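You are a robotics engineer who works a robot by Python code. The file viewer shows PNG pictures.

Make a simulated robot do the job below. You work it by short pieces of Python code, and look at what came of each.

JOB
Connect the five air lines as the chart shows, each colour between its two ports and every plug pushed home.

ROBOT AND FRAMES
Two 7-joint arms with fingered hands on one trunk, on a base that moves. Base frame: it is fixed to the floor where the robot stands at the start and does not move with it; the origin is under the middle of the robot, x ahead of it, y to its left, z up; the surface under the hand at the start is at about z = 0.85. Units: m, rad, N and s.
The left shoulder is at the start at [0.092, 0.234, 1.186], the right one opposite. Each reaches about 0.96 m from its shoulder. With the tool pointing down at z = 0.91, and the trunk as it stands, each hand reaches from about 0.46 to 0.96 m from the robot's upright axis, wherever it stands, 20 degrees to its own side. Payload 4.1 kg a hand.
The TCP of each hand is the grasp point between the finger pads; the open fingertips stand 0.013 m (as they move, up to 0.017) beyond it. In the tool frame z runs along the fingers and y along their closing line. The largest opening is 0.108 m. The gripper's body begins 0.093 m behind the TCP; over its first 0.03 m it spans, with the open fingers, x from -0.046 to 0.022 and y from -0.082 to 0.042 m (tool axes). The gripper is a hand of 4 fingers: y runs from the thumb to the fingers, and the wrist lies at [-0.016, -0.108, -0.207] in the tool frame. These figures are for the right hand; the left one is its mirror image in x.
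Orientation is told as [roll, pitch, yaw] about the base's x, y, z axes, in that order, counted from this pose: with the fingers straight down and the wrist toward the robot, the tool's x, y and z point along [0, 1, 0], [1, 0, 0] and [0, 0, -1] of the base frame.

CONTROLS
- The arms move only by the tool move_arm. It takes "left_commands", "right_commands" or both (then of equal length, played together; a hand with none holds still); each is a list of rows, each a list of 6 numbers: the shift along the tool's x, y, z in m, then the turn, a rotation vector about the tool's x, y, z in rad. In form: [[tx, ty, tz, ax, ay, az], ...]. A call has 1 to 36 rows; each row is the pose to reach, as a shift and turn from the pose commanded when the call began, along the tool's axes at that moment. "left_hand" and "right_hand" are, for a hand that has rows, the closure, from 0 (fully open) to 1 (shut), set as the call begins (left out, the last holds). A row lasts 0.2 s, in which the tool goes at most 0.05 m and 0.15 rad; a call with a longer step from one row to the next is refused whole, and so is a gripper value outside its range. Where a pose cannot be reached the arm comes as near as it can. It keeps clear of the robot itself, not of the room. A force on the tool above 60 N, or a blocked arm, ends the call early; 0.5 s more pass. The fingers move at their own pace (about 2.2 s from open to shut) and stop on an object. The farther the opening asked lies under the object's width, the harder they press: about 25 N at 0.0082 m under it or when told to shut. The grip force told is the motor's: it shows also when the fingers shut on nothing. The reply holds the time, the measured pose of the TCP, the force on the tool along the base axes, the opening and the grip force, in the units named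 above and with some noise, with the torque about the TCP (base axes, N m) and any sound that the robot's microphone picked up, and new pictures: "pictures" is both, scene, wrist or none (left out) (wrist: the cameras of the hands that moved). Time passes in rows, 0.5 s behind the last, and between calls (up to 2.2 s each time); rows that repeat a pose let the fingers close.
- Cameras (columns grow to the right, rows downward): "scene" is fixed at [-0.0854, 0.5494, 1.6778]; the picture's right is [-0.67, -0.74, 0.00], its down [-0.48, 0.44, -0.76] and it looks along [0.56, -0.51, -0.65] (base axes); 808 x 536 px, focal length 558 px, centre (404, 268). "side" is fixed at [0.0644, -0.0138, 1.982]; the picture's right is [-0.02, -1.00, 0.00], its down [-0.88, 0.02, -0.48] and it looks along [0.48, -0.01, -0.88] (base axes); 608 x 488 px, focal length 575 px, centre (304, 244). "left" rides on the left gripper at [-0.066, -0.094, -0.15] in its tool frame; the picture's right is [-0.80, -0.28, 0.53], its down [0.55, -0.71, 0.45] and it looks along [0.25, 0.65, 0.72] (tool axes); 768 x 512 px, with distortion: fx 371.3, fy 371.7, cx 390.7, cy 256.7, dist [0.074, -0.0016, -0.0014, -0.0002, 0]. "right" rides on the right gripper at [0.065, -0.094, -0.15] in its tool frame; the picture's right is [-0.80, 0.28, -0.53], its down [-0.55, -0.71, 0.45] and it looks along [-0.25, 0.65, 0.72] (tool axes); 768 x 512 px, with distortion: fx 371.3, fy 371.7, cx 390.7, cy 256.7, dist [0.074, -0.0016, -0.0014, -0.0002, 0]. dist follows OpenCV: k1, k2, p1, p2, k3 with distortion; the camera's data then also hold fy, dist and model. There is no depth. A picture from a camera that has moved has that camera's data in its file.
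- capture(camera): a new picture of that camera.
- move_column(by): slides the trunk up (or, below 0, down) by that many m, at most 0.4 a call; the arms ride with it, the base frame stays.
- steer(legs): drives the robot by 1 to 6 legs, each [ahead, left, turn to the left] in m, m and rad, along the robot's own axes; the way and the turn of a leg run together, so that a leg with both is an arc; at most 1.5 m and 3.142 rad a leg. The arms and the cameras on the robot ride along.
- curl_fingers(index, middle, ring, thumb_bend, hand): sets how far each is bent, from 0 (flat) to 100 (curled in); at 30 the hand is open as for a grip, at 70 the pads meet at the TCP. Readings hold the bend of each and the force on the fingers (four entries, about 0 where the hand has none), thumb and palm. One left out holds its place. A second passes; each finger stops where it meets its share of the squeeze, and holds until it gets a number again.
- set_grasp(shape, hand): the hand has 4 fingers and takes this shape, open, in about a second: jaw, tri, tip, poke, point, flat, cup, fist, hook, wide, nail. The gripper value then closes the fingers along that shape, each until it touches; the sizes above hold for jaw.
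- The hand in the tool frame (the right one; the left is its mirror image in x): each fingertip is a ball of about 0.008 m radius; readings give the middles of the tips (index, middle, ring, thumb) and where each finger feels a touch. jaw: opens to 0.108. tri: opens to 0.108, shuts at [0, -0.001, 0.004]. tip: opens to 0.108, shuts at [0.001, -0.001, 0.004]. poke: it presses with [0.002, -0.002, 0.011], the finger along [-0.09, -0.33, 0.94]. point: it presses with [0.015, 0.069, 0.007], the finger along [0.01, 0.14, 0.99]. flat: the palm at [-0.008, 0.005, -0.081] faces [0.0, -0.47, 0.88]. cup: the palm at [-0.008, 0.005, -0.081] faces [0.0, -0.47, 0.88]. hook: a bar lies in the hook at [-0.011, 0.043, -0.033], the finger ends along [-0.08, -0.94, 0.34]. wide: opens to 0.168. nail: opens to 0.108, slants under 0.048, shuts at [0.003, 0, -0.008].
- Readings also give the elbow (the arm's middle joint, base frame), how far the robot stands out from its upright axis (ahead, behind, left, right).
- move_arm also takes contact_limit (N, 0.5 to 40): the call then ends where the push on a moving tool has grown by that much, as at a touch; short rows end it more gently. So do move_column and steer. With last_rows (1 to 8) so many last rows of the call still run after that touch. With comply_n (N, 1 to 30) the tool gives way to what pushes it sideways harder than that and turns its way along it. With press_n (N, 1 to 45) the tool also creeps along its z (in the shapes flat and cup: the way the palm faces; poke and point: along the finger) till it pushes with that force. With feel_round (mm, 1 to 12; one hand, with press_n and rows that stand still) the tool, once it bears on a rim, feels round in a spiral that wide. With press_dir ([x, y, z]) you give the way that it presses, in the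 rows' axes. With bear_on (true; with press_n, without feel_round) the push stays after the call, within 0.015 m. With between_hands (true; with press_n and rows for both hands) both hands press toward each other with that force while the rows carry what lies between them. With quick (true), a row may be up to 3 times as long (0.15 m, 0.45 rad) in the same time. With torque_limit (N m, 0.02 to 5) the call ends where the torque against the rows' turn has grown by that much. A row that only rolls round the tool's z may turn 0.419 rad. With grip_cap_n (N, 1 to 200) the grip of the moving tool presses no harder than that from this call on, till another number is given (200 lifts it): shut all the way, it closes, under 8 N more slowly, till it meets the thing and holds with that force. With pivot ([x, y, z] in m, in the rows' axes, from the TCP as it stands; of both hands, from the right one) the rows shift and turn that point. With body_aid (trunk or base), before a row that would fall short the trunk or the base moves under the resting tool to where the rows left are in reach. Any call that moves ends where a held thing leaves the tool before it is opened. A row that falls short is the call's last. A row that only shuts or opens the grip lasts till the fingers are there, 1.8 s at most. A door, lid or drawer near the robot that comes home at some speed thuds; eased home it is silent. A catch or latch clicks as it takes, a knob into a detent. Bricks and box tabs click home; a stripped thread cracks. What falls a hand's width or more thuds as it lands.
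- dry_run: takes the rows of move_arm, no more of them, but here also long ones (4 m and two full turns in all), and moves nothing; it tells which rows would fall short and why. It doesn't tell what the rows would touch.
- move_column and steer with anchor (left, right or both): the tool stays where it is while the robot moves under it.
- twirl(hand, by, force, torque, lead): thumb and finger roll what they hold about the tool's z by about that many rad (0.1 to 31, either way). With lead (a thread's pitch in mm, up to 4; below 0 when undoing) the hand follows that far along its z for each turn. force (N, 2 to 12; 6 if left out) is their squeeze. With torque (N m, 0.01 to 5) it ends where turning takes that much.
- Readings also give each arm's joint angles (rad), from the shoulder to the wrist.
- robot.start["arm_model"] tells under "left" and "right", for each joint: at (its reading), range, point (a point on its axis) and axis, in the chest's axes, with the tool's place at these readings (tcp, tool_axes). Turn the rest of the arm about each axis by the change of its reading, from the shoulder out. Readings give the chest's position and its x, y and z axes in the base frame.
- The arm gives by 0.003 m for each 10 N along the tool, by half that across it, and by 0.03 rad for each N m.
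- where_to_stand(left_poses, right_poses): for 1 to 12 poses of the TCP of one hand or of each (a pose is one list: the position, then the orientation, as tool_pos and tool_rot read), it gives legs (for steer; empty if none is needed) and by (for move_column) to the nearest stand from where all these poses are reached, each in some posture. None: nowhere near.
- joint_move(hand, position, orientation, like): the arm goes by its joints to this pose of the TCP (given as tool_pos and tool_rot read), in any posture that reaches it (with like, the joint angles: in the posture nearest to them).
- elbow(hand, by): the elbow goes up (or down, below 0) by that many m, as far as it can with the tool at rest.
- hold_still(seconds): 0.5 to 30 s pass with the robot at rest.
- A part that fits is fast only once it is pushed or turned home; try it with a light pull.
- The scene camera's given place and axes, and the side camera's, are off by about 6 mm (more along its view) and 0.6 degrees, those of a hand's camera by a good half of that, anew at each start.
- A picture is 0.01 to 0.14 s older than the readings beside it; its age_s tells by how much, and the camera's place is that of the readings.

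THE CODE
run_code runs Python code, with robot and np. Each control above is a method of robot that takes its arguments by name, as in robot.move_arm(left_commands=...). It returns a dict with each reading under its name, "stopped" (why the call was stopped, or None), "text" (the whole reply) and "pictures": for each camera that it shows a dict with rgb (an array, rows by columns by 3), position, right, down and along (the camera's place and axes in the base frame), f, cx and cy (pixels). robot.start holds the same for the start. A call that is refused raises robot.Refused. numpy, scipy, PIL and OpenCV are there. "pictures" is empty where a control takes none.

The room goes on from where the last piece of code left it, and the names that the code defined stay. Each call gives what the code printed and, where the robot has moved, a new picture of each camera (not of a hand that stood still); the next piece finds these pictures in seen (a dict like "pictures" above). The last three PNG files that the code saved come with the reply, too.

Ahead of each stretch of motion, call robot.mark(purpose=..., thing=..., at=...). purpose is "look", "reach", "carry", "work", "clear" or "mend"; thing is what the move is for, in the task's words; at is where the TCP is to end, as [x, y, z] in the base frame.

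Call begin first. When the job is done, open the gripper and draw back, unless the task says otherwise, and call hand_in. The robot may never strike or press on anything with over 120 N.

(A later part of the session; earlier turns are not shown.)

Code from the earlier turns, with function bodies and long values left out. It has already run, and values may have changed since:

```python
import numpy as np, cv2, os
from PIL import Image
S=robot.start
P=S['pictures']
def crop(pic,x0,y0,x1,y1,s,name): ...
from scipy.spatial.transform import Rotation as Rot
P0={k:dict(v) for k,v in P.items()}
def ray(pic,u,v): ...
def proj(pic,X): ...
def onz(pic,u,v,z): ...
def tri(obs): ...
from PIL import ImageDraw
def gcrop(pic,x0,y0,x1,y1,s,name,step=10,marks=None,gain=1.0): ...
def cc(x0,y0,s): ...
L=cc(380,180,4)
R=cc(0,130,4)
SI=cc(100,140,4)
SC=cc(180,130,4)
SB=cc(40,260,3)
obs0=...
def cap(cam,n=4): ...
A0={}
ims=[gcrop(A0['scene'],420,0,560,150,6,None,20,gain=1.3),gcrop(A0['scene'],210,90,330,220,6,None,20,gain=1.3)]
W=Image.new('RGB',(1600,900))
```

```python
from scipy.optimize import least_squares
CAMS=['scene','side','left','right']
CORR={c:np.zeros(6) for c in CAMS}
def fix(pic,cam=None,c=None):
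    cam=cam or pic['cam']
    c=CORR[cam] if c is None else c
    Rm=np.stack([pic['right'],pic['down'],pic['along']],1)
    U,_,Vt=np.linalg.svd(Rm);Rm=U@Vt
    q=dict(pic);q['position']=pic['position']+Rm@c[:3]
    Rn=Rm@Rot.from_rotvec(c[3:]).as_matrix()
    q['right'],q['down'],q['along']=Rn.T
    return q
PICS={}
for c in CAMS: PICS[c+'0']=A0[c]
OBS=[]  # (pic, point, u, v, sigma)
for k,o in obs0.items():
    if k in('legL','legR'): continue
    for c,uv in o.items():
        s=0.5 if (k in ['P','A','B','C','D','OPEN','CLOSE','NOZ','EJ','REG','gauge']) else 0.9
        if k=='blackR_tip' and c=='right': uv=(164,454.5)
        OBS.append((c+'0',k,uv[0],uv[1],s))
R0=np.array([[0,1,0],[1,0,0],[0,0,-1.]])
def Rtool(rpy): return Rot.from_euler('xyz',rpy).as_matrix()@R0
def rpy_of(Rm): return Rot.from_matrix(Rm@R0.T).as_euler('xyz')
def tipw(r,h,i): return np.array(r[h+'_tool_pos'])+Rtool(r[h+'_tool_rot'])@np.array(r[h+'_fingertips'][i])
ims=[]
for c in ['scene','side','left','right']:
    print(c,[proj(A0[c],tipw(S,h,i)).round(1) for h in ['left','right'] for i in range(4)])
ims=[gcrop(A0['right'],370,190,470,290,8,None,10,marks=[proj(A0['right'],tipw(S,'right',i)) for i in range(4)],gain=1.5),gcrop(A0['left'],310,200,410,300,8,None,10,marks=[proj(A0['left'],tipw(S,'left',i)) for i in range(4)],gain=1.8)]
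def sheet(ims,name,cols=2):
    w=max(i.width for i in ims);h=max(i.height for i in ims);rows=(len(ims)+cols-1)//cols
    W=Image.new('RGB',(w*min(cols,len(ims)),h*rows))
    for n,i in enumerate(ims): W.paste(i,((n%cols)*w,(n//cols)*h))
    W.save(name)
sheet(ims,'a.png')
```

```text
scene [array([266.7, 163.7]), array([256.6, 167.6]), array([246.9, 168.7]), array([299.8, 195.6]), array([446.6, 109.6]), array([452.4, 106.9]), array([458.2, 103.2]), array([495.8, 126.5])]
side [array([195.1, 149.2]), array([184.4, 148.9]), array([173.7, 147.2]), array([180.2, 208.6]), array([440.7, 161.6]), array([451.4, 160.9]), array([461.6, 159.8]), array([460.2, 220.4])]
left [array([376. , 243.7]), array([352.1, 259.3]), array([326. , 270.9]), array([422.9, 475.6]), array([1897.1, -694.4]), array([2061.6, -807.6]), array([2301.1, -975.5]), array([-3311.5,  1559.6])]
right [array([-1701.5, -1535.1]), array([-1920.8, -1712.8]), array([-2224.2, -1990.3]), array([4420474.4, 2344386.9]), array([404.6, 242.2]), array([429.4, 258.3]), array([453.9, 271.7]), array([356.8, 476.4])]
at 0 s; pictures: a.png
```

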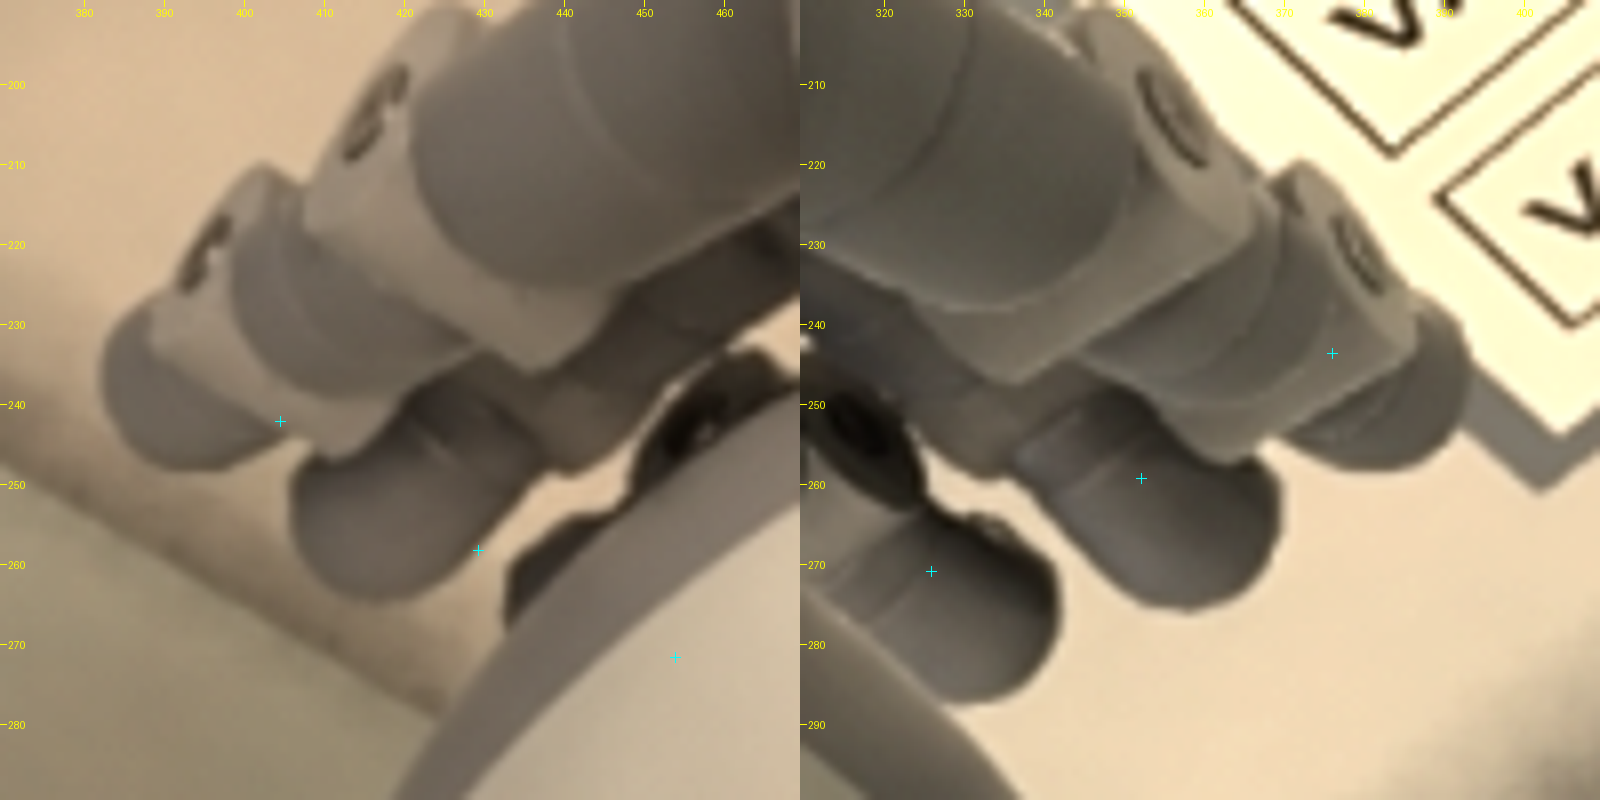

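```python
KNOWN=[] # (pic, X, u, v, sigma)
for pic,h,i,u,v,s in [('right0','right',0,394.5,236.5,1.2),('right0','right',1,417.5,253,1.2),
  ('left0','left',0,381.5,246.5,1.2),('left0','left',1,357.8,264,1.2),('left0','left',2,330.5,275.7,1.2),
  ('scene0','right',0,438,113.5,.8),('scene0','right',1,444,111.5,.8),('scene0','right',2,450,107.3,.8),('scene0','right',3,488,131.3,1),('scene0','left',3,291.5,201,1),
  ('side0','right',0,438,159.5,.8),('side0','right',1,448.5,159,.8),('side0','right',3,459,219,1.2)]:
    KNOWN.append((pic,tipw(S,h,i),u,v,s))
PORTS=['P','A','B','C','D','OPEN','CLOSE','NOZ','EJ','REG']
PTS={}
PC={}
ZKNOWN=[]
def ba(verbose=True):
    global PTS,ZT
    names=sorted({o[1] for o in OBS})
    names=[n for n in names if len({o[0] for o in OBS if o[1]==n})>=2]
    hp=[k for k,p in PICS.items() if p['cam'] in('left','right')]
    X0=np.array([PTS[n] if n in PTS else tri([(fix(PICS[o[0]]),o[2],o[3]) for o in OBS if o[1]==n])[0] for n in names])
    x0=np.concatenate([np.concatenate([CORR[c] for c in CAMS]),[0.85],np.concatenate([PC.get(k,np.zeros(6)) for k in hp]),X0.ravel()])
    idx={n:i for i,n in enumerate(names)}
    byp={k:[o for o in OBS if o[0]==k and o[1] in idx] for k in PICS}
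    byk={k:[o for o in KNOWN if o[0]==k] for k in PICS}
    def res(x,split=False):
        C={c:x[6*i:6*i+6] for i,c in enumerate(CAMS)};zt=x[24]
        pc={k:x[25+6*i:31+6*i] for i,k in enumerate(hp)}
        X=x[25+6*len(hp):].reshape(-1,3);r=[];info=[]
        for k,p in PICS.items():
            if byp[k]:
                q=fix(p,c=C[p['cam']]+pc.get(k,0))
                e=np.atleast_2d(proj(q,X[[idx[o[1]] for o in byp[k]]]))-np.array([o[2:4] for o in byp[k]])
                r.append((e/np.array([o[4] for o in byp[k]])[:,None]).ravel());info+=[(k,o[1],ee.round(1)) for o,ee in zip(byp[k],e)]
            if byk[k]:
                q=fix(p,c=C[p['cam']])
                e=np.atleast_2d(proj(q,np.array([o[1] for o in byk[k]])))-np.array([o[2:4] for o in byk[k]])
                r.append((e/np.array([o[4] for o in byk[k]])[:,None]).ravel());info+=[(k,'known',ee.round(1)) for ee in e]
        for c in CAMS:
            s=np.array([.006,.006,.01,.01,.01,.01])*(1 if c in('scene','side') else 0.6)
            r.append(C[c]/s)
        for k in hp: r.append(pc[k]/np.array([.0004]*3+[.0012]*3))
        r.append(np.array([(X[idx[n]][2]-zt)/0.001 for n in names if n.endswith('_bot')]))
        r.append(np.array([(X[idx[n]][2]-zt-0.007)/0.001 for n in names if n.endswith('R_tip') or n.endswith('L_tip')]))
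        r.append([(zt-0.85)/0.01]+[(zt-z)/s for z,s in ZKNOWN])
        r.append(np.array([(X[idx[n]][2]-X[idx['B']][2])/0.0003 for n in 'PACD']))
        r.append([(X[idx['OPEN']][2]-X[idx['CLOSE']][2])/0.0003])
        for a,b,c in ['PAB','ABC','BCD']: r.append((X[idx[a]]+X[idx[c]]-2*X[idx[b]])/0.0003)
        for a,b in [('vb_fl_bot','vb_fl_top'),('vb_fr_bot','vb_fr_top'),('ej_fl_bot','ej_fl_top'),('gr_fl_bot','gr_fl_top')]:
            r.append((X[idx[a]]-X[idx[b]])[:2]/0.001)
        if split: return C,zt,pc,X,info
        return np.concatenate(r)
    sol=least_squares(res,x0,loss='soft_l1',f_scale=2,x_scale=0.001)
    C,ZT,pc,X,info=res(sol.x,True)
    CORR.update(C);PC.update(pc);PTS={n:X[i] for n,i in idx.items()}
    cov=np.linalg.inv(sol.jac.T@sol.jac);sd=np.sqrt(np.diag(cov))[25+6*len(hp):].reshape(-1,3)
    if verbose:
        print('cost',sol.cost,len(sol.fun),'zt',round(ZT,4))
        for c in CAMS: print(c,(C[c]*1000).round(1))
        for n in (names if verbose==2 else PORTS): print(n,PTS[n].round(4),(sd[idx[n]]*1000).round(1))
        print([i for i in info if np.abs(i[2]).max()>1.5])
ba(2)
```

```text
cost 20.16218065850511 278 zt 0.8537
scene [ 2.8 -6.9 -6.1  0.3 12.2 -1.3]
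side [ 1.3 -0.4  2.7 -4.   3.5 -1.1]
left [-3.5 -1.8  7.2  3.5 -1.1 -4.2]
right [ 5.6  2.8 -3.2 -2.5  4.   1.4]
A [0.6993 0.0171 0.9032] [1.9 0.9 2.5]
B [ 0.7026 -0.0207  0.9032] [1.9 0.9 2.5]
C [ 0.7058 -0.0585  0.9032] [1.9 1.  2.5]
CLOSE [ 0.7228 -0.2538  0.9027] [2.1 1.3 2.9]
D [ 0.709  -0.0963  0.9031] [1.9 1.  2.5]
EJ [0.6864 0.1731 0.9028] [2.2 1.3 3.1]
NOZ [ 0.7323 -0.3646  0.9026] [2.8 2.4 4. ]
OPEN [ 0.7188 -0.2059  0.9027] [2.  1.1 2.9]
P [0.6961 0.055  0.9032] [1.9 1.  2.5]
REG [0.6763 0.2971 0.9018] [3.  2.6 5.7]
blackR_tip [ 0.5631 -0.2396  0.8605] [1.7 1.4 3. ]
blueL_tip [0.7877 0.2351 0.8611] [2.9 1.9 3. ]
ej_bl_top [0.7618 0.2134 0.9404] [3.1 1.6 3.9]
ej_br_top [0.7692 0.1465 0.9392] [3.3 1.4 4.3]
ej_fl_bot [0.6844 0.206  0.8538] [2.3 1.5 3. ]
ej_fl_top [0.6847 0.2055 0.9428] [2.3 1.5 3.2]
ej_fr_bot [0.6904 0.139  0.8536] [2.3 1.4 3. ]
gauge [0.7423 0.1781 0.9563] [2.3 1.2 2.9]
gr_bl_top [ 0.7708 -0.1754  0.9432] [2.9 1.2 3.7]
gr_fl_bot [ 0.718  -0.1794  0.8538] [2.1 1.2 3. ]
gr_fl_top [ 0.7181 -0.1794  0.943 ] [2.1 1.2 3.1]
greenR_tip [ 0.4528 -0.1975  0.8605] [2.  2.1 3. ]
nz_bl_top [ 0.7786 -0.3299  0.9415] [4.1 2.6 5.1]
nz_br_top [ 0.7827 -0.3906  0.9429] [4.9 3.9 6. ]
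nz_fl_bot [ 0.7312 -0.3338  0.8538] [2.4 1.9 3. ]
nz_tip [ 0.7575 -0.3614  0.9844] [4.3 3.2 5.2]
vb_bl_top [0.7824 0.085  0.9422] [3.4 1.3 4.4]
vb_br_top [ 0.7981 -0.1119  0.9433] [4.9 1.7 6.5]
vb_fl_bot [0.6951 0.0772 0.8539] [2.1 1.2 3. ]
vb_fl_top [0.6949 0.0771 0.9461] [2.2 1.1 3.3]
vb_fr_bot [ 0.7123 -0.119   0.8536] [2.1 1.2 3. ]
vb_fr_top [ 0.7121 -0.1187  0.9443] [2.1 1.1 2.9]
[]
at 0 s; pictures: none, as the robot has not moved
```

```python
F={c:fix(A0[c]) for c in CAMS}
zp=ZT+0.007
print('black R (right cam)',[onz(F['right'],u,v,zp).round(4) for u,v in [(163.8,454),(147,450.3),(117,441.5),(107.5,438.5)]])
print('green L (scene)',[onz(F['scene'],u,v,zp).round(4) for u,v in [(234,484),(241.5,477.5),(255,466),(260,463)]])
print('width',np.linalg.norm(onz(F['scene'],239,473.8,zp)-onz(F['scene'],244.5,481,zp)))
for n,a,b in [('black',(183,174),(1091,85)),('green',(94,317),(1046,234)),('yellow',(532,383),(1486,277)),('red',(294,479),(1279,371))]:
    A_,B_=onz(F['side'],*SB(*a),zp),onz(F['side'],*SB(*b),zp)
    print(n,A_.round(4),B_.round(4),np.linalg.norm(A_-B_))
print('chart BL',tri([(F['left'],*L(90,326)),(F['side'],183,148)]))
print('chart BR',tri([(F['right'],*R(1375,168)),(F['side'],394,131),(F['scene'],370,151)]))
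print('chart TR',tri([(F['side'],419,5),(F['scene'],365,14)]))
print('chart TL',tri([(F['side'],155,24),(F['scene'],173,71)]))
print('legs',onz(F['left'],*L(440,392),ZT),onz(F['right'],*R(1035,315),ZT))
print('table', [onz(F['side'],*uv,ZT).round(3) for uv in [(57,184),(440,152),(540,403),(104,449),(36,340),(585,380),(550,230)]])
print('table scene',[onz(F['scene'],*uv,ZT).round(3) for uv in [(438,153),(625,237),(63,362),(420,455),(200,536)]])
print('blue', [onz(F['right'],*R(*uv),ZT+.002).round(3) for uv in [(805,337),(962,417),(1297,603),(1432,660)]],[onz(F['left'],*L(*uv),ZT+.002).round(3) for uv in [(485,488),(636,389)]])
print(onz(F['left'],*L(0,585),ZT),onz(F['right'],*R(1100,250),ZT),onz(F['right'],*R(1670,580),ZT))
import inspect
print([m for m in dir(robot) if not m.startswith('_')])
gcrop(A0['scene'],380,120,680,300,5,'a.png',20,gain=1.3)
```

```text
black R (right cam) [array([ 0.5635, -0.239 ,  0.8607]), array([ 0.5614, -0.2247,  0.8607]), array([ 0.5594, -0.1992,  0.8607]), array([ 0.559 , -0.1913,  0.8607])]
green L (scene) [array([0.4096, 0.4379, 0.8607]), array([0.4112, 0.4237, 0.8607]), array([0.4139, 0.3976, 0.8607]), array([0.413 , 0.3889, 0.8607])]
width 0.01651464619074291
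black [0.5077 0.3923 0.8607] [ 0.5626 -0.2404  0.8607] 0.6350677506561772
green [0.408  0.4362 0.8607] [ 0.453  -0.1985  0.8607] 0.6362826902716702
yellow [0.3585 0.1447 0.8607] [ 0.4171 -0.4909  0.8607] 0.6382495078035664
red [0.3005 0.292  0.8607] [ 0.3567 -0.3421  0.8607] 0.6365722969826655
chart BL (array([0.90386544, 0.24134794, 0.91527039]), [0.0036, 0.0036])
chart BR (array([ 0.86260426, -0.22785336,  1.0108241 ]), [0.0013, 0.0007, 0.0017])
chart TR (array([ 0.86224318, -0.22565231,  1.3301688 ]), [0.0025, 0.0025])
chart TL (array([0.82782031, 0.2082679 , 1.33077485]), [0.0007, 0.0007])
legs [0.83724914 0.14291398 0.85372149] [ 0.86757209 -0.16124113  0.85372149]
table [array([0.848, 0.547, 0.854]), array([ 0.925, -0.369,  0.854]), array([ 0.317, -0.482,  0.854]), array([0.249, 0.35 , 0.854]), array([0.464, 0.519, 0.854]), array([ 0.36 , -0.581,  0.854]), array([ 0.702, -0.589,  0.854])]
table scene [array([ 0.934, -0.551,  0.854]), array([ 0.335, -0.596,  0.854]), array([0.851, 0.55 , 0.854]), array([0.252, 0.186, 0.854]), array([0.376, 0.515, 0.854])]
blue [array([ 0.808, -0.112,  0.856]), array([ 0.813, -0.164,  0.856]), array([ 0.821, -0.294,  0.856]), array([ 0.832, -0.35 ,  0.856])] [array([0.794, 0.147, 0.856]), array([0.797, 0.087, 0.856])]
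[0.86929637 0.33908429 0.85372149] [ 0.91036988 -0.16437755  0.85372149] [ 0.93693294 -0.43616919  0.85372149]
['Refused', 'start']
at 0 s; pictures: a.png
```

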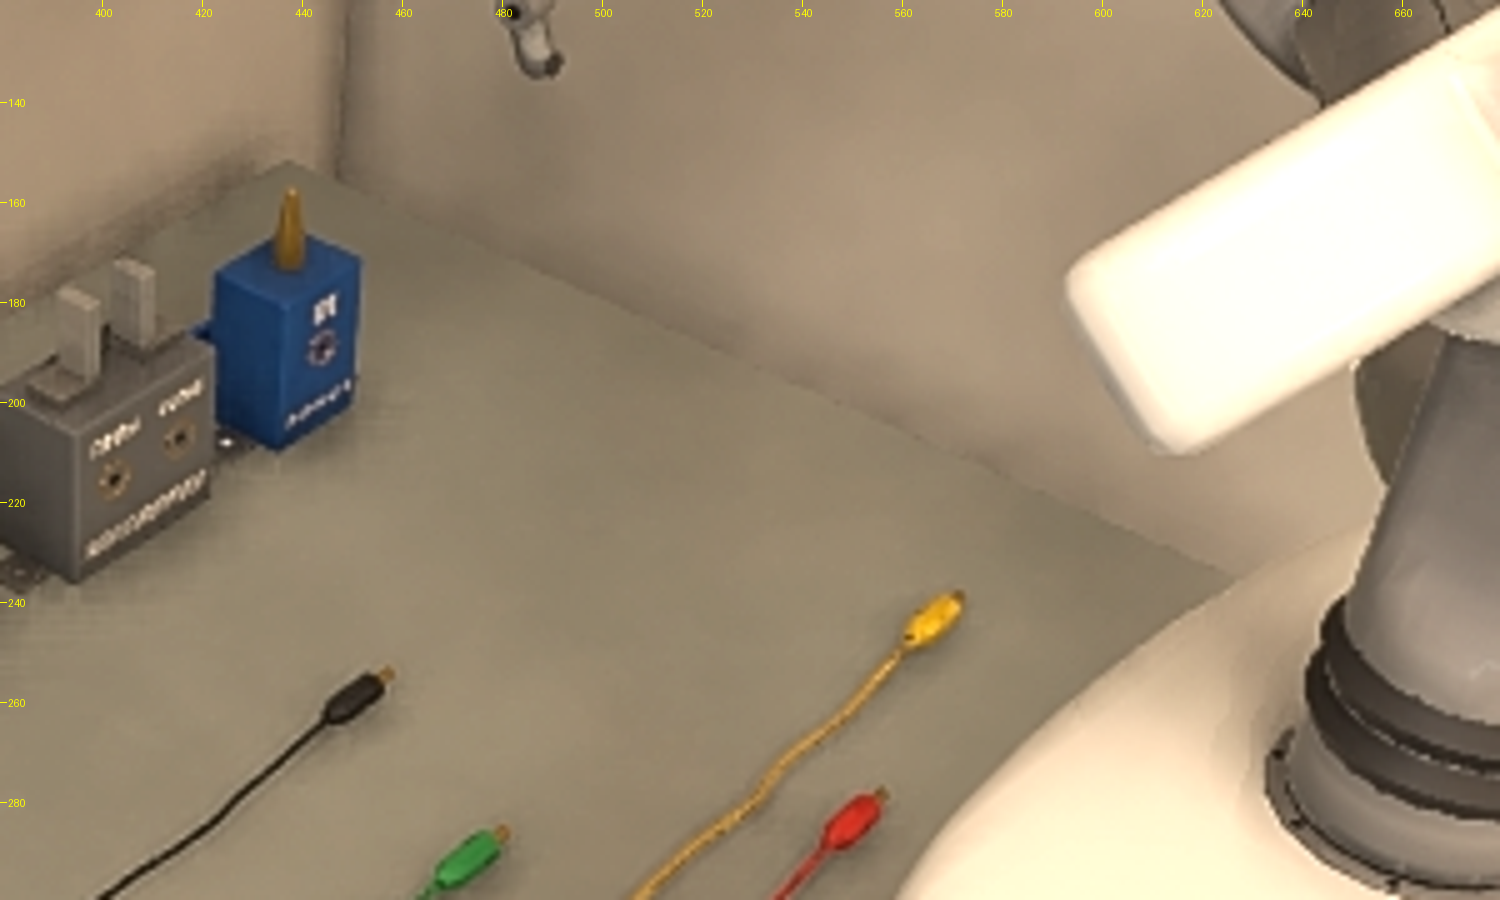

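```python
AM=S['arm_model']
def fk(h,q,chest=None,axes=None,full=False):
    m=AM[h];T=np.eye(4);pts=[]
    for i in range(7):
        a=np.array(m['axis'][i]);a=a/np.linalg.norm(a);p=np.array(m['point'][i])
        pts.append(T[:3,:3]@p+T[:3,3])
        Rm=Rot.from_rotvec(a*(q[i]-m['at'][i])).as_matrix();Ti=np.eye(4);Ti[:3,:3]=Rm;Ti[:3,3]=p-Rm@p
        T=T@Ti
    c=np.array(S['chest position'] if chest is None else chest);Ax=np.array(S['chest axes'] if axes is None else axes).T
    p=c+Ax@(T[:3,:3]@np.array(m['tcp'])+T[:3,3]);Rm=Ax@T[:3,:3]@np.array(m['tool_axes']).T
    if full: return p,Rm,[c+Ax@x for x in pts]
    return p,Rm
print(fk('right',S['right_joint angles']),fk('left',S['left_joint angles']))
YAW=np.radians(4.87)
U=np.array([np.cos(YAW),np.sin(YAW),0]);V=np.array([-np.sin(YAW),np.cos(YAW),0]);Z=np.array([0,0,1.])
def Rgrip(h,ang,tilt=0.0,pitch=0.0):
    # index side toward the direction ang; tilt leans the hand back from the pin
    a=np.array([np.cos(ang),np.sin(ang),0]);z=-Z*np.cos(tilt)+a*np.sin(tilt);f=a*np.cos(tilt)+Z*np.sin(tilt)
    x=f if h=='right' else -f
    return np.stack([x,np.cross(z,x),z],1)
def rows_rel(p0,Rm0,poses):
    return [list(map(float,np.r_[Rm0.T@(p-p0),Rot.from_matrix(Rm0.T@Rm).as_rotvec()])) for p,Rm in poses]
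def cur(r,h): return np.array(r[h+'_tool_pos']),Rtool(r[h+'_tool_rot'])
def dry(h,poses,r=None):
    p0,Rm0=cur(r or S,h)
    d=robot.dry_run(**{h+'_commands':rows_rel(p0,Rm0,poses)})
    return d
d90=np.pi/2
t=np.radians(6)
PL={'black':(np.array([0.510,0.361,.864]),np.array([0.560,-0.208,.864])),'green':(np.array([0.411,0.405,.864]),np.array([0.451,-0.167,.864])),
'yellow':(np.array([0.361,0.113,.864]),np.array([0.414,-0.459,.864])),'red':(np.array([0.303,0.26,.864]),np.array([0.354,-0.31,.864]))}
for n,(l,r_) in PL.items():
    print(n,'R hand, right plug:',dry('right',[(r_+[0,0,.2],Rgrip('right',0,t)),(r_+[0,0,.1],Rgrip('right',YAW-d90,t)),(r_,Rgrip('right',YAW-d90,t))])['text'])
    print(n,'R hand, left plug:',dry('right',[(l+[0,0,.1],Rgrip('right',YAW+d90,t)),(l,Rgrip('right',YAW+d90,t))])['text'])
    print(n,'L hand, right plug:',dry('left',[(r_+[0,0,.1],Rgrip('left',YAW-d90,t)),(r_,Rgrip('left',YAW-d90,t))])['text'])
    print(n,'L hand, left plug:',dry('left',[(l+[0,0,.2],Rgrip('left',0,t)),(l+[0,0,.1],Rgrip('left',YAW+d90,t)),(l,Rgrip('left',YAW+d90,t))])['text'])
```

```text
(array([ 0.60989285, -0.27652281,  1.16657697]), array([[-3.86912317e-04,  1.00003010e+00,  3.41819751e-03],
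       [ 1.00000018e+00,  3.82658072e-04,  1.87451200e-04],
       [ 1.89783847e-04,  3.41837024e-03, -1.00003018e+00]])) (array([0.62045208, 0.1704374 , 1.20080319]), array([[-0.00177754,  1.00002993,  0.00384413],
       [ 0.99999787,  0.00177708, -0.00122766],
       [-0.00123447,  0.00384194, -1.00003095]]))
black R hand, right plug: every row is in reach
right fingertips at the last pose, as now bent (base frame): [[0.499, -0.222, 0.862], [0.496, -0.203, 0.86], [0.495, -0.185, 0.862], [0.619, -0.196, 0.862]]
black R hand, left plug: every row is in reach
right fingertips at the last pose, as now bent (base frame): [[0.569, 0.376, 0.862], [0.571, 0.357, 0.86], [0.573, 0.339, 0.862], [0.448, 0.35, 0.862]]
black L hand, right plug: every row is in reach
left fingertips at the last pose, as now bent (base frame): [[0.62, -0.211, 0.861], [0.618, -0.192, 0.859], [0.617, -0.174, 0.861], [0.497, -0.205, 0.862]]
black L hand, left plug: every row is in reach
left fingertips at the last pose, as now bent (base frame): [[0.447, 0.366, 0.862], [0.449, 0.347, 0.86], [0.449, 0.329, 0.862], [0.57, 0.36, 0.862]]
green R hand, right plug: every row is in reach
right fingertips at the last pose, as now bent (base frame): [[0.39, -0.181, 0.862], [0.387, -0.162, 0.86], [0.386, -0.144, 0.862], [0.51, -0.155, 0.862]]
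green R hand, left plug: right hand would fall short: row 1, 2 (row 1: the arm would meet the other arm; short by 0.079 m and 0.017 rad; no clear posture reaches the last pose from here; it does with the base 0.071 m ahead and 0.071 to the left; it does with the tool turned by [0.175, 0.192, 0.017] rad about the base axes; with body_aid the robot looks for a place from which the rows are in reach)
right fingertips at the last pose, as now bent (base frame): [[0.469, 0.42, 0.861], [0.472, 0.401, 0.859], [0.474, 0.383, 0.861], [0.349, 0.393, 0.861]]
green L hand, right plug: every row is in reach
left fingertips at the last pose, as now bent (base frame): [[0.511, -0.17, 0.861], [0.509, -0.151, 0.859], [0.509, -0.133, 0.862], [0.388, -0.164, 0.862]]
green L hand, left plug: left hand would fall short: row 1, 2 (row 1: joint 4, 6 at its end (1 is at the shoulder); short by 0.153 m and 0.698 rad; another posture of the arm reaches the last pose; with body_aid the robot looks for a place from which the rows are in reach)
left fingertips at the last pose, as now bent (base frame): [[0.348, 0.41, 0.862], [0.35, 0.391, 0.86], [0.35, 0.373, 0.862], [0.471, 0.404, 0.862]]
yellow R hand, right plug: every row is in reach
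right fingertips at the last pose, as now bent (base frame): [[0.353, -0.473, 0.862], [0.35, -0.454, 0.86], [0.349, -0.436, 0.862], [0.473, -0.447, 0.862]]
yellow R hand, left plug: every row is in reach
right fingertips at the last pose, as now bent (base frame): [[0.42, 0.128, 0.861], [0.422, 0.109, 0.86], [0.424, 0.091, 0.862], [0.299, 0.101, 0.862]]
yellow L hand, right plug: left hand would fall short: row 1, 2 (row 1: the arm would meet the robot's body; short by 0.095 m and 0.035 rad; no clear posture reaches the last pose from here; it does with the base 0.0 m ahead and -0.1 to the left; it does with the tool turned by [-0.401, 0.332, -0.035] rad about the base axes; with body_aid the robot looks for a place from which the rows are in reach)
left fingertips at the last pose, as now bent (base frame): [[0.473, -0.462, 0.861], [0.472, -0.443, 0.859], [0.471, -0.425, 0.861], [0.35, -0.456, 0.861]]
yellow L hand, left plug: left hand would fall short: row 2, 3 (row 2: joint 1, 4 at its end (1 is at the shoulder); short by 0.098 m and 4.538 rad; another posture of the arm reaches the last pose; with body_aid the robot looks for a place from which the rows are in reach)
left fingertips at the last pose, as now bent (base frame): [[0.298, 0.118, 0.862], [0.299, 0.1, 0.86], [0.3, 0.081, 0.862], [0.421, 0.113, 0.862]]
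red R hand, right plug: every row is in reach
right fingertips at the last pose, as now bent (base frame): [[0.293, -0.324, 0.862], [0.29, -0.305, 0.86], [0.289, -0.287, 0.862], [0.413, -0.298, 0.862]]
red R hand, left plug: right hand would fall short: row 1, 2 (row 1: the arm would meet the other arm; short by 0.054 m and 0.017 rad; another posture of the arm reaches the last pose; with body_aid the robot looks for a place from which the rows are in reach)
right fingertips at the last pose, as now bent (base frame): [[0.362, 0.275, 0.861], [0.364, 0.256, 0.859], [0.366, 0.238, 0.861], [0.241, 0.248, 0.861]]
red L hand, right plug: left hand would fall short: row 1 (row 1: the arm would meet the other arm; short by 0.008 m and 0.0 rad; another posture of the arm reaches the last pose; with body_aid the robot looks for a place from which the rows are in reach)
left fingertips at the last pose, as now bent (base frame): [[0.413, -0.313, 0.861], [0.412, -0.294, 0.859], [0.411, -0.276, 0.861], [0.291, -0.307, 0.861]]
red L hand, left plug: left hand would fall short: row 1, 2, 3 (row 1: joint 4, 6 at its end (1 is at the shoulder); short by 0.223 m and 0.96 rad; another posture of the arm reaches the last pose; with body_aid the robot looks for a place from which the rows are in reach)
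left fingertips at the last pose, as now bent (base frame): [[0.24, 0.265, 0.862], [0.241, 0.247, 0.86], [0.242, 0.228, 0.862], [0.363, 0.26, 0.862]]
at 0 s; pictures: scene, side
```

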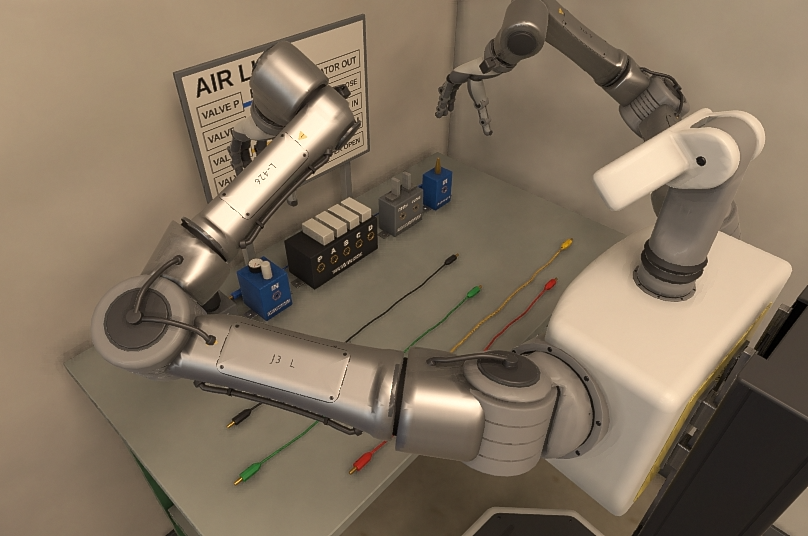

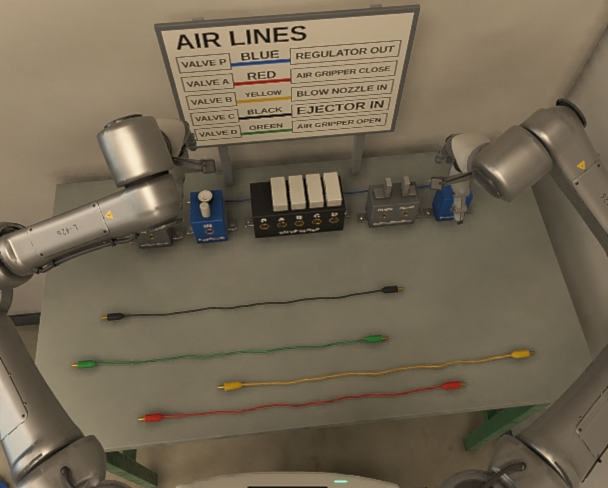

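```python
def vline(obs):
    A=[];b=[]
    for pic,u,v in obs:
        o,d=ray(pic,u,v);n=np.array([-d[1],d[0]]);n/=np.linalg.norm(n);A.append(n);b.append(n@o[:2])
    return np.linalg.lstsq(np.array(A),np.array(b),rcond=None)[0]
print('corner',vline([(F['scene'],452,80),(F['right'],456,470)]),vline([(F['scene'],452,80),(F['side'],590,68)]))
def ik(h,p,Rm,q0,chest=None,w=0.02,mid=0.3):
    rg=np.array(AM[h]['range']);q0=np.clip(np.array(q0,float),rg[:,0]+.011,rg[:,1]-.011)
    def f(q):
        a,b=fk(h,q,chest)
        return np.r_[(a-p)*30,Rot.from_matrix(b@Rm.T).as_rotvec()*10,w*(q-q0),w*mid*((q-rg.mean(1))/(rg[:,1]-rg[:,0])*2)**3*5]
    s=least_squares(f,q0,bounds=(rg[:,0]+.01,rg[:,1]-.01))
    return s.x,np.linalg.norm(s.fun[:6])
def path_ik(h,way,q0,chest=None,n=6):
    q=np.array(q0);p0,Rm0=fk(h,q,chest);out=[]
    for p,Rm in way:
        rv=Rot.from_matrix(Rm@Rm0.T).as_rotvec()
        for s in np.linspace(0,1,n+1)[1:]:
            q,e=ik(h,p0+(p-p0)*s,Rot.from_rotvec(rv*s).as_matrix()@Rm0,q,chest)
        p0,Rm0=p,Rm;out.append((q.copy(),e,fk(h,q,chest,full=True)[2][3]))
    return out
np.set_printoptions(precision=4,suppress=True,linewidth=200)
for h in ['right','left']:
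    for n in PORTS:
        way=[(PTS[n]-U*0.1+Z*0.1,Rgrip(h,YAW,t)),(PTS[n]-U*0.018,Rgrip(h,YAW,t))]
        q,e,el=path_ik(h,way,S[h+'_joint angles'])[-1]
        print(h,n,q.round(2),round(e,3),el.round(2),dry(h,way)['text'].split('\n')[0][:150])
```

```text
corner [ 0.44801305 -0.04970141] [ 1.0102967  -0.67686091]
right P [ 1.79  0.05 -1.92  0.69 -1.44  1.66 -0.72] 0.0 [ 0.45 -0.09  1.22] right hand would fall short: row 1, 2 (row 1: the arm would meet the other arm; short by 0.023 m and 0.087 rad; another posture of the arm reaches the
right A [ 1.79  0.15 -1.94  0.83 -1.45  1.62 -0.68] 0.0 [ 0.46 -0.13  1.24] every row is in reach
right B [ 1.79  0.25 -1.95  0.94 -1.47  1.59 -0.66] 0.0 [ 0.47 -0.16  1.25] every row is in reach
right C [ 1.79  0.34 -1.95  1.03 -1.5   1.57 -0.66] 0.0 [ 0.47 -0.2   1.26] every row is in reach
right D [ 1.77  0.42 -1.95  1.1  -1.54  1.55 -0.66] 0.0 [ 0.47 -0.23  1.26] every row is in reach
right OPEN [ 1.72  0.65 -1.92  1.22 -1.66  1.51 -0.73] 0.0 [ 0.46 -0.32  1.27] every row is in reach
right CLOSE [ 1.69  0.75 -1.9   1.25 -1.72  1.49 -0.79] 0.0 [ 0.45 -0.35  1.26] every row is in reach
right NOZ [ 1.6   0.94 -1.83  1.23 -1.83  1.44 -0.95] 0.0 [ 0.42 -0.43  1.25] every row is in reach
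right EJ [ 1.75 -0.36 -2.56  0.04 -0.82  1.74 -0.96] 0.569 [0.38 0.01 1.14] right hand would fall short: row 1, 2 (row 1: the arm would meet the other arm; short by 0.132 m and 0.419 rad; no clear posture reaches the last pose
right REG [ 1.69 -0.39 -0.78  0.23 -2.58  1.81 -0.82] 2.692 [0.37 0.03 1.17] right hand would fall short: row 1, 2 (row 1: the arm would meet the other arm; short by 0.272 m and 0.698 rad; no clear posture reaches the last pose
left P [ 1.9   0.27 -2.08  1.38  1.88 -1.49  2.96] 0.0 [0.46 0.16 1.29] every row is in reach
left A [ 1.89  0.18 -2.05  1.25  1.91 -1.53  2.93] 0.0 [0.45 0.13 1.27] every row is in reach
left B [ 1.86  0.08 -2.01  1.1   1.91 -1.6   2.89] 0.0 [0.45 0.1  1.25] every row is in reach
left C [ 1.82 -0.03 -1.95  0.9   1.87 -1.68  2.84] 0.0 [0.44 0.06 1.22] every row is in reach
left D [ 1.72 -0.22 -1.82  0.51  1.7  -1.81  2.68] 0.001 [0.41 0.01 1.16] every row is in reach
left OPEN [ 1.73 -0.37 -1.69  0.37  1.57 -1.79  2.69] 1.882 [ 0.37 -0.03  1.15] left hand would fall short: row 1, 2 (row 1: the arm would meet the other arm; short by 0.111 m and 0.436 rad; no clear posture reaches the last pose 
left CLOSE [ 1.75 -0.39 -1.65  0.4   1.56 -1.76  2.74] 2.775 [ 0.36 -0.04  1.16] left hand would fall short: row 1, 2 (row 1: the arm would meet the other arm; short by 0.15 m and 0.524 rad; no clear posture reaches the last pose f
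left NOZ [ 1.79 -0.39 -1.6   0.51  1.55 -1.68  2.85] 4.997 [ 0.36 -0.04  1.17] left hand would fall short: row 1, 2 (row 1: the arm would meet the other arm; short by 0.289 m and 0.838 rad; no clear posture reaches the last pose 
left EJ [ 1.88  0.55 -2.12  1.66  1.73 -1.42  2.99] 0.0 [0.46 0.27 1.31] every row is in reach
left REG [ 1.66  0.9  -1.92  1.81  1.42 -1.59  2.92] 0.0 [0.42 0.41 1.27] every row is in reach
at 0 s; pictures: scene, side
```

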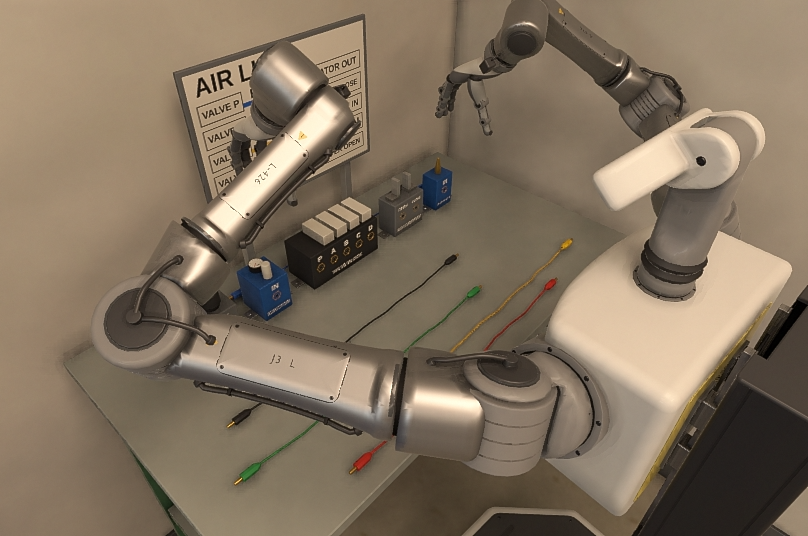

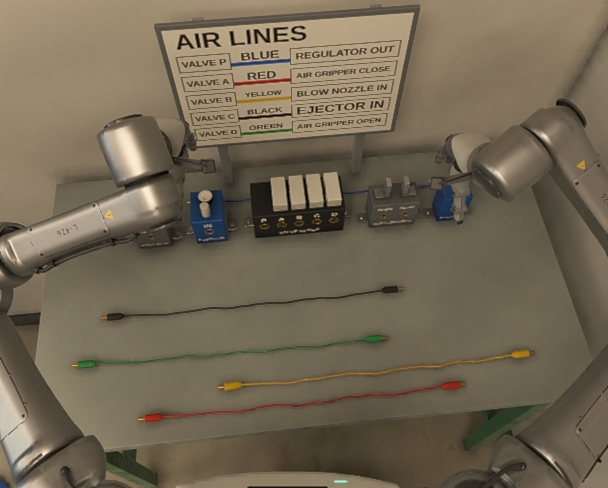

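```python
from scipy.interpolate import PchipInterpolator, CubicSpline
from scipy.spatial.transform import RotationSpline, Slerp
CMD={h:(np.array(S[h+'_tool_pos']),Rtool([0,0,0])) for h in['left','right']}
LAST={'r':S}
def plan(start,way,v=0.042,w=0.125,n=None,rnd=0.35):
    ps=[start[0]]+[x[0] for x in way];Rs=[start[1]]+[x[1] for x in way]
    d=[max(np.linalg.norm(ps[i+1]-ps[i])/v,Rot.from_matrix(Rs[i+1]@Rs[i].T).magnitude()/w,1e-3) for i in range(len(way))]
    s=np.r_[0,np.cumsum(d)];sl=Slerp(s,Rot.from_matrix(np.array(Rs)));ps=np.array(ps)
    def lin(x): return np.array([np.interp(x,s,ps[:,k]) for k in range(3)]),sl(np.clip(x,0,s[-1]))
    def at(x):
        for i in range(1,len(s)-1):
            b=min(rnd*d[i-1],rnd*d[i],2.5)
            if abs(x-s[i])<b:
                u=(x-s[i]+b)/(2*b);(pa,ra),(pb,rb),(pc,rc)=lin(s[i]-b),lin(s[i]),lin(s[i]+b)
                rv=(1-u)**2*(ra*rb.inv()).as_rotvec()+u*u*(rc*rb.inv()).as_rotvec()
                return (1-u)**2*pa+2*u*(1-u)*pb+u*u*pc,(Rot.from_rotvec(rv)*rb).as_matrix()
        p,r=lin(x);return p,r.as_matrix()
    N=n or max(1,int(np.ceil(s[-1]+(1.6 if s[-1]>1.5 else 0))))
    sp=np.ones(N)
    if N>=4: sp[0]=sp[-1]=0.4;sp[1]=sp[-2]=0.8
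    xs=np.cumsum(sp)/sp.sum()*s[-1]
    return [at(x) for x in xs]
def brief(r,h):
    p,Rm=cur(r,h)
    print(h,'t',r['t'],'pos',p,'rpy',np.degrees(r[h+'_tool_rot']).round(1),'err mm',((p-CMD[h][0])*1000).round(1),'rot err',np.degrees(Rot.from_matrix(Rm@CMD[h][1].T).as_rotvec()).round(2),'F',r[h+'_wrist_force'],'T',r[h+'_wrist_torque'],'w',r[h+'_width'],'g',r[h+'_grip_force'])
    print('   q',r[h+'_joint angles'],'elbow',r[h+'_elbow'],'ff',r[h+'_finger forces'])
    print('   tips',r[h+'_fingertips'],'stopped:',r['stopped'])
    extra=[l for l in r['text'].split('\n') if not l.startswith(('left_','right_','t:','trunk travel','robot x','stands out','chest '))]
    if extra: print('   ',extra)
def both(ways,**kw):
    ps={h:plan(CMD[h],w,**kw) for h,w in ways.items()}
    N=max(len(p) for p in ps.values())
    return {h:(p if len(p)==N else plan(CMD[h],ways[h],n=N,**kw)) for h,p in ps.items()}
def dryp(ps):
    return robot.dry_run(**{h+'_commands':rows_rel(*CMD[h],p) for h,p in ps.items()})['text']
def run(ps,hand=None,quiet=False,**kw):
    a={h+'_commands':rows_rel(*CMD[h],p) for h,p in ps.items()}
    for h,c in (hand or {}).items(): a[h+'_hand']=float(c)
    r=robot.move_arm(**a,**kw);LAST['r']=r
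    for h,p in ps.items():
        m=cur(r,h)
        if r['stopped'] or 'press_n' in kw or np.linalg.norm(m[0]-p[-1][0])>0.012: CMD[h]=(m[0],p[-1][1] if Rot.from_matrix(m[1]@p[-1][1].T).magnitude()<0.02 else m[1])
        else: CMD[h]=p[-1]
        if not quiet: brief(r,h)
    return r
robot.mark(purpose='reach',thing='black air line, right plug',at=[0.56,-0.206,0.867])
r=robot.set_grasp(shape='tri',hand='left');LAST['r']=r
print(r['text'])
tg=np.array([0.560,-0.206,0.867])
Rg=Rgrip('left',YAW-d90,np.radians(5))
ps=both({'left':[(np.array([0.58,0.0,1.0]),Rg),(tg+[0,0,0.06],Rg)]})
print(len(ps['left']),dryp(ps))
```

```text
t: 0.9
left_tool_pos: [0.6253, 0.1697, 1.1975]
left_tool_rot: [0.001, 0.0, 0.001]
left_wrist_force: [-0.3, 0.0, 0.0]
left_wrist_torque: [-0.01, -0.01, -0.01]
left_width: 0.1054
left_grip_force: 0.1
left_shape: tri
left_bend: [30.0, 30.0, 94.0, 31.0]
left_finger forces: [0.1, 0.0, 0.1, 0.0, 0.0, 0.1]
left_fingertips: [[-0.0104, 0.0611, 0.0044], [0.01, 0.0616, 0.0045], [0.0272, -0.008, -0.0573], [0.0066, -0.0614, 0.002]]
left_joint angles: [1.428, 1.004, -0.745, 2.075, 1.246, -1.812, 1.241]
left_elbow: [0.3976, 0.462, 1.2326]
right_tool_pos: [0.6149, -0.2768, 1.1626]
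right_tool_rot: [0.003, 0.002, 0.0]
right_wrist_force: [0.1, 0.9, 0.3]
right_wrist_torque: [-0.01, -0.01, 0.02]
right_width: 0.1077
right_grip_force: 0.1
right_shape: jaw
right_bend: [30.0, 30.0, 30.0, 30.0]
right_finger forces: [0.0, 0.0, 0.0, 0.1, 0.1, 0.0]
right_fingertips: [[0.009, 0.0607, 0.0032], [-0.0104, 0.0624, 0.0038], [-0.0277, 0.0619, 0.0004], [-0.0069, -0.0615, 0.0023]]
right_joint angles: [1.223, 1.203, -0.513, 1.758, -1.89, 1.684, -2.445]
right_elbow: [0.3324, -0.5325, 1.2128]
trunk travel left (down, up): [-0.675, 0.265]
robot x, y, heading: [0.0031, -0.0008, 0.001]
stands out: [0.707, 0.289, 0.538, 0.613]
chest position: [0.0051, -0.0006, 1.1685]
chest axes: [[1.0, 0.0, -0.0043], [0.0, 1.0, 0.0005], [0.0043, -0.0005, 1.0]]
14 every row is in reach
left fingertips at the last pose, as now bent (base frame): [[0.62, -0.211, 0.925], [0.618, -0.191, 0.923], [0.548, -0.174, 0.982], [0.497, -0.204, 0.925]]
at 1 s; pictures: scene, side
```

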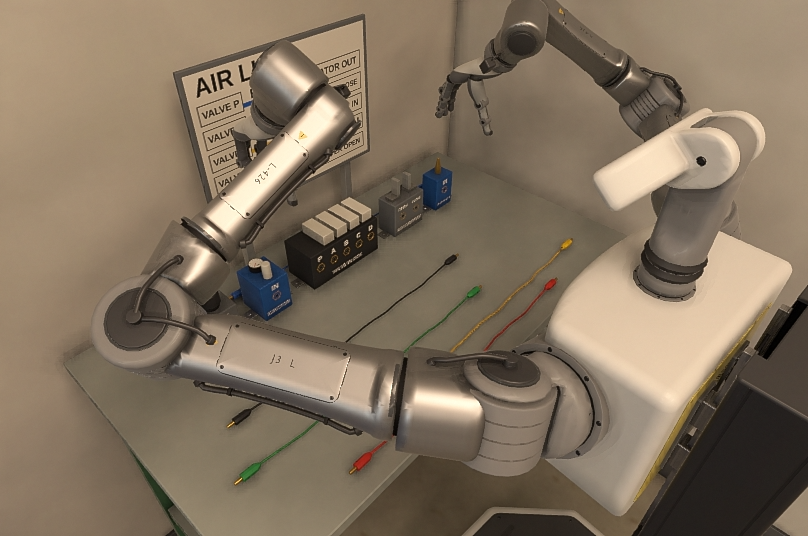

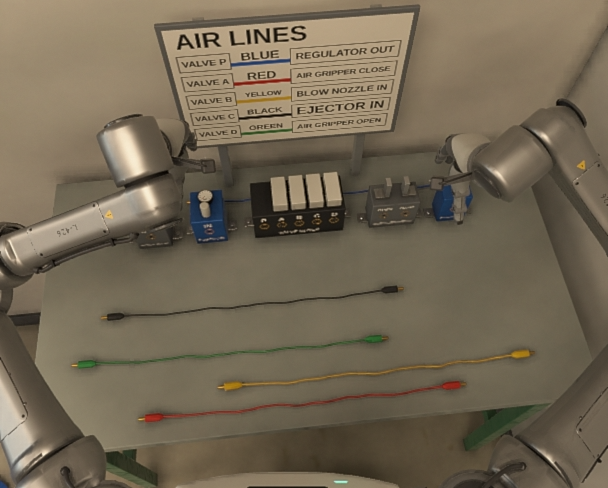

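```python
tg=np.array([0.560,-0.206,0.867])
ps=both({'left':[(np.array([0.575,-0.02,0.99]),Rg),(tg+[0,0,0.05],Rg)]})
r=run(ps,hand={'left':0.74})
def snap(name,h,n=4):
    p,_=cap(h,n);p['r']=LAST['r'];PICS[name]=p;return p
p=snap('L1','left')
Image.fromarray(np.clip(p['rgb']*1.3,0,255).astype(np.uint8)).resize((1536,1024),Image.BICUBIC).save('a.png')
print(p['position'],p['along'])
```

```text
left t 5.0 pos [ 0.5572 -0.2053  0.9183] rpy [-4.9 -0.2  4.6] err mm [-2.8  0.7  1.3] rot err [ 0.09 -0.22 -0.23] F [-0.9, 0.3, -0.2] T [0.01, 0.02, 0.01] w 0.0275 g 0.0
   q [1.44, 0.152, -1.41, 1.758, 0.75, -1.67, 1.988] elbow [0.4605, 0.1638, 1.1224] ff [0.0, 0.1, 0.0, 0.1, 0.1, 0.0]
   tips [[-0.0088, 0.0216, 0.0039], [0.0097, 0.0206, 0.004], [0.0265, -0.0083, -0.0601], [0.0016, -0.0217, 0.0023]] stopped: None
    ["left joints allow a turn about the tool's z of: [1.571, -1.047]"]
[ 0.4679 -0.2665  1.0728] [ 0.6338  0.2392 -0.7355]
at 5 s; pictures: scene, left, side, a.png
```

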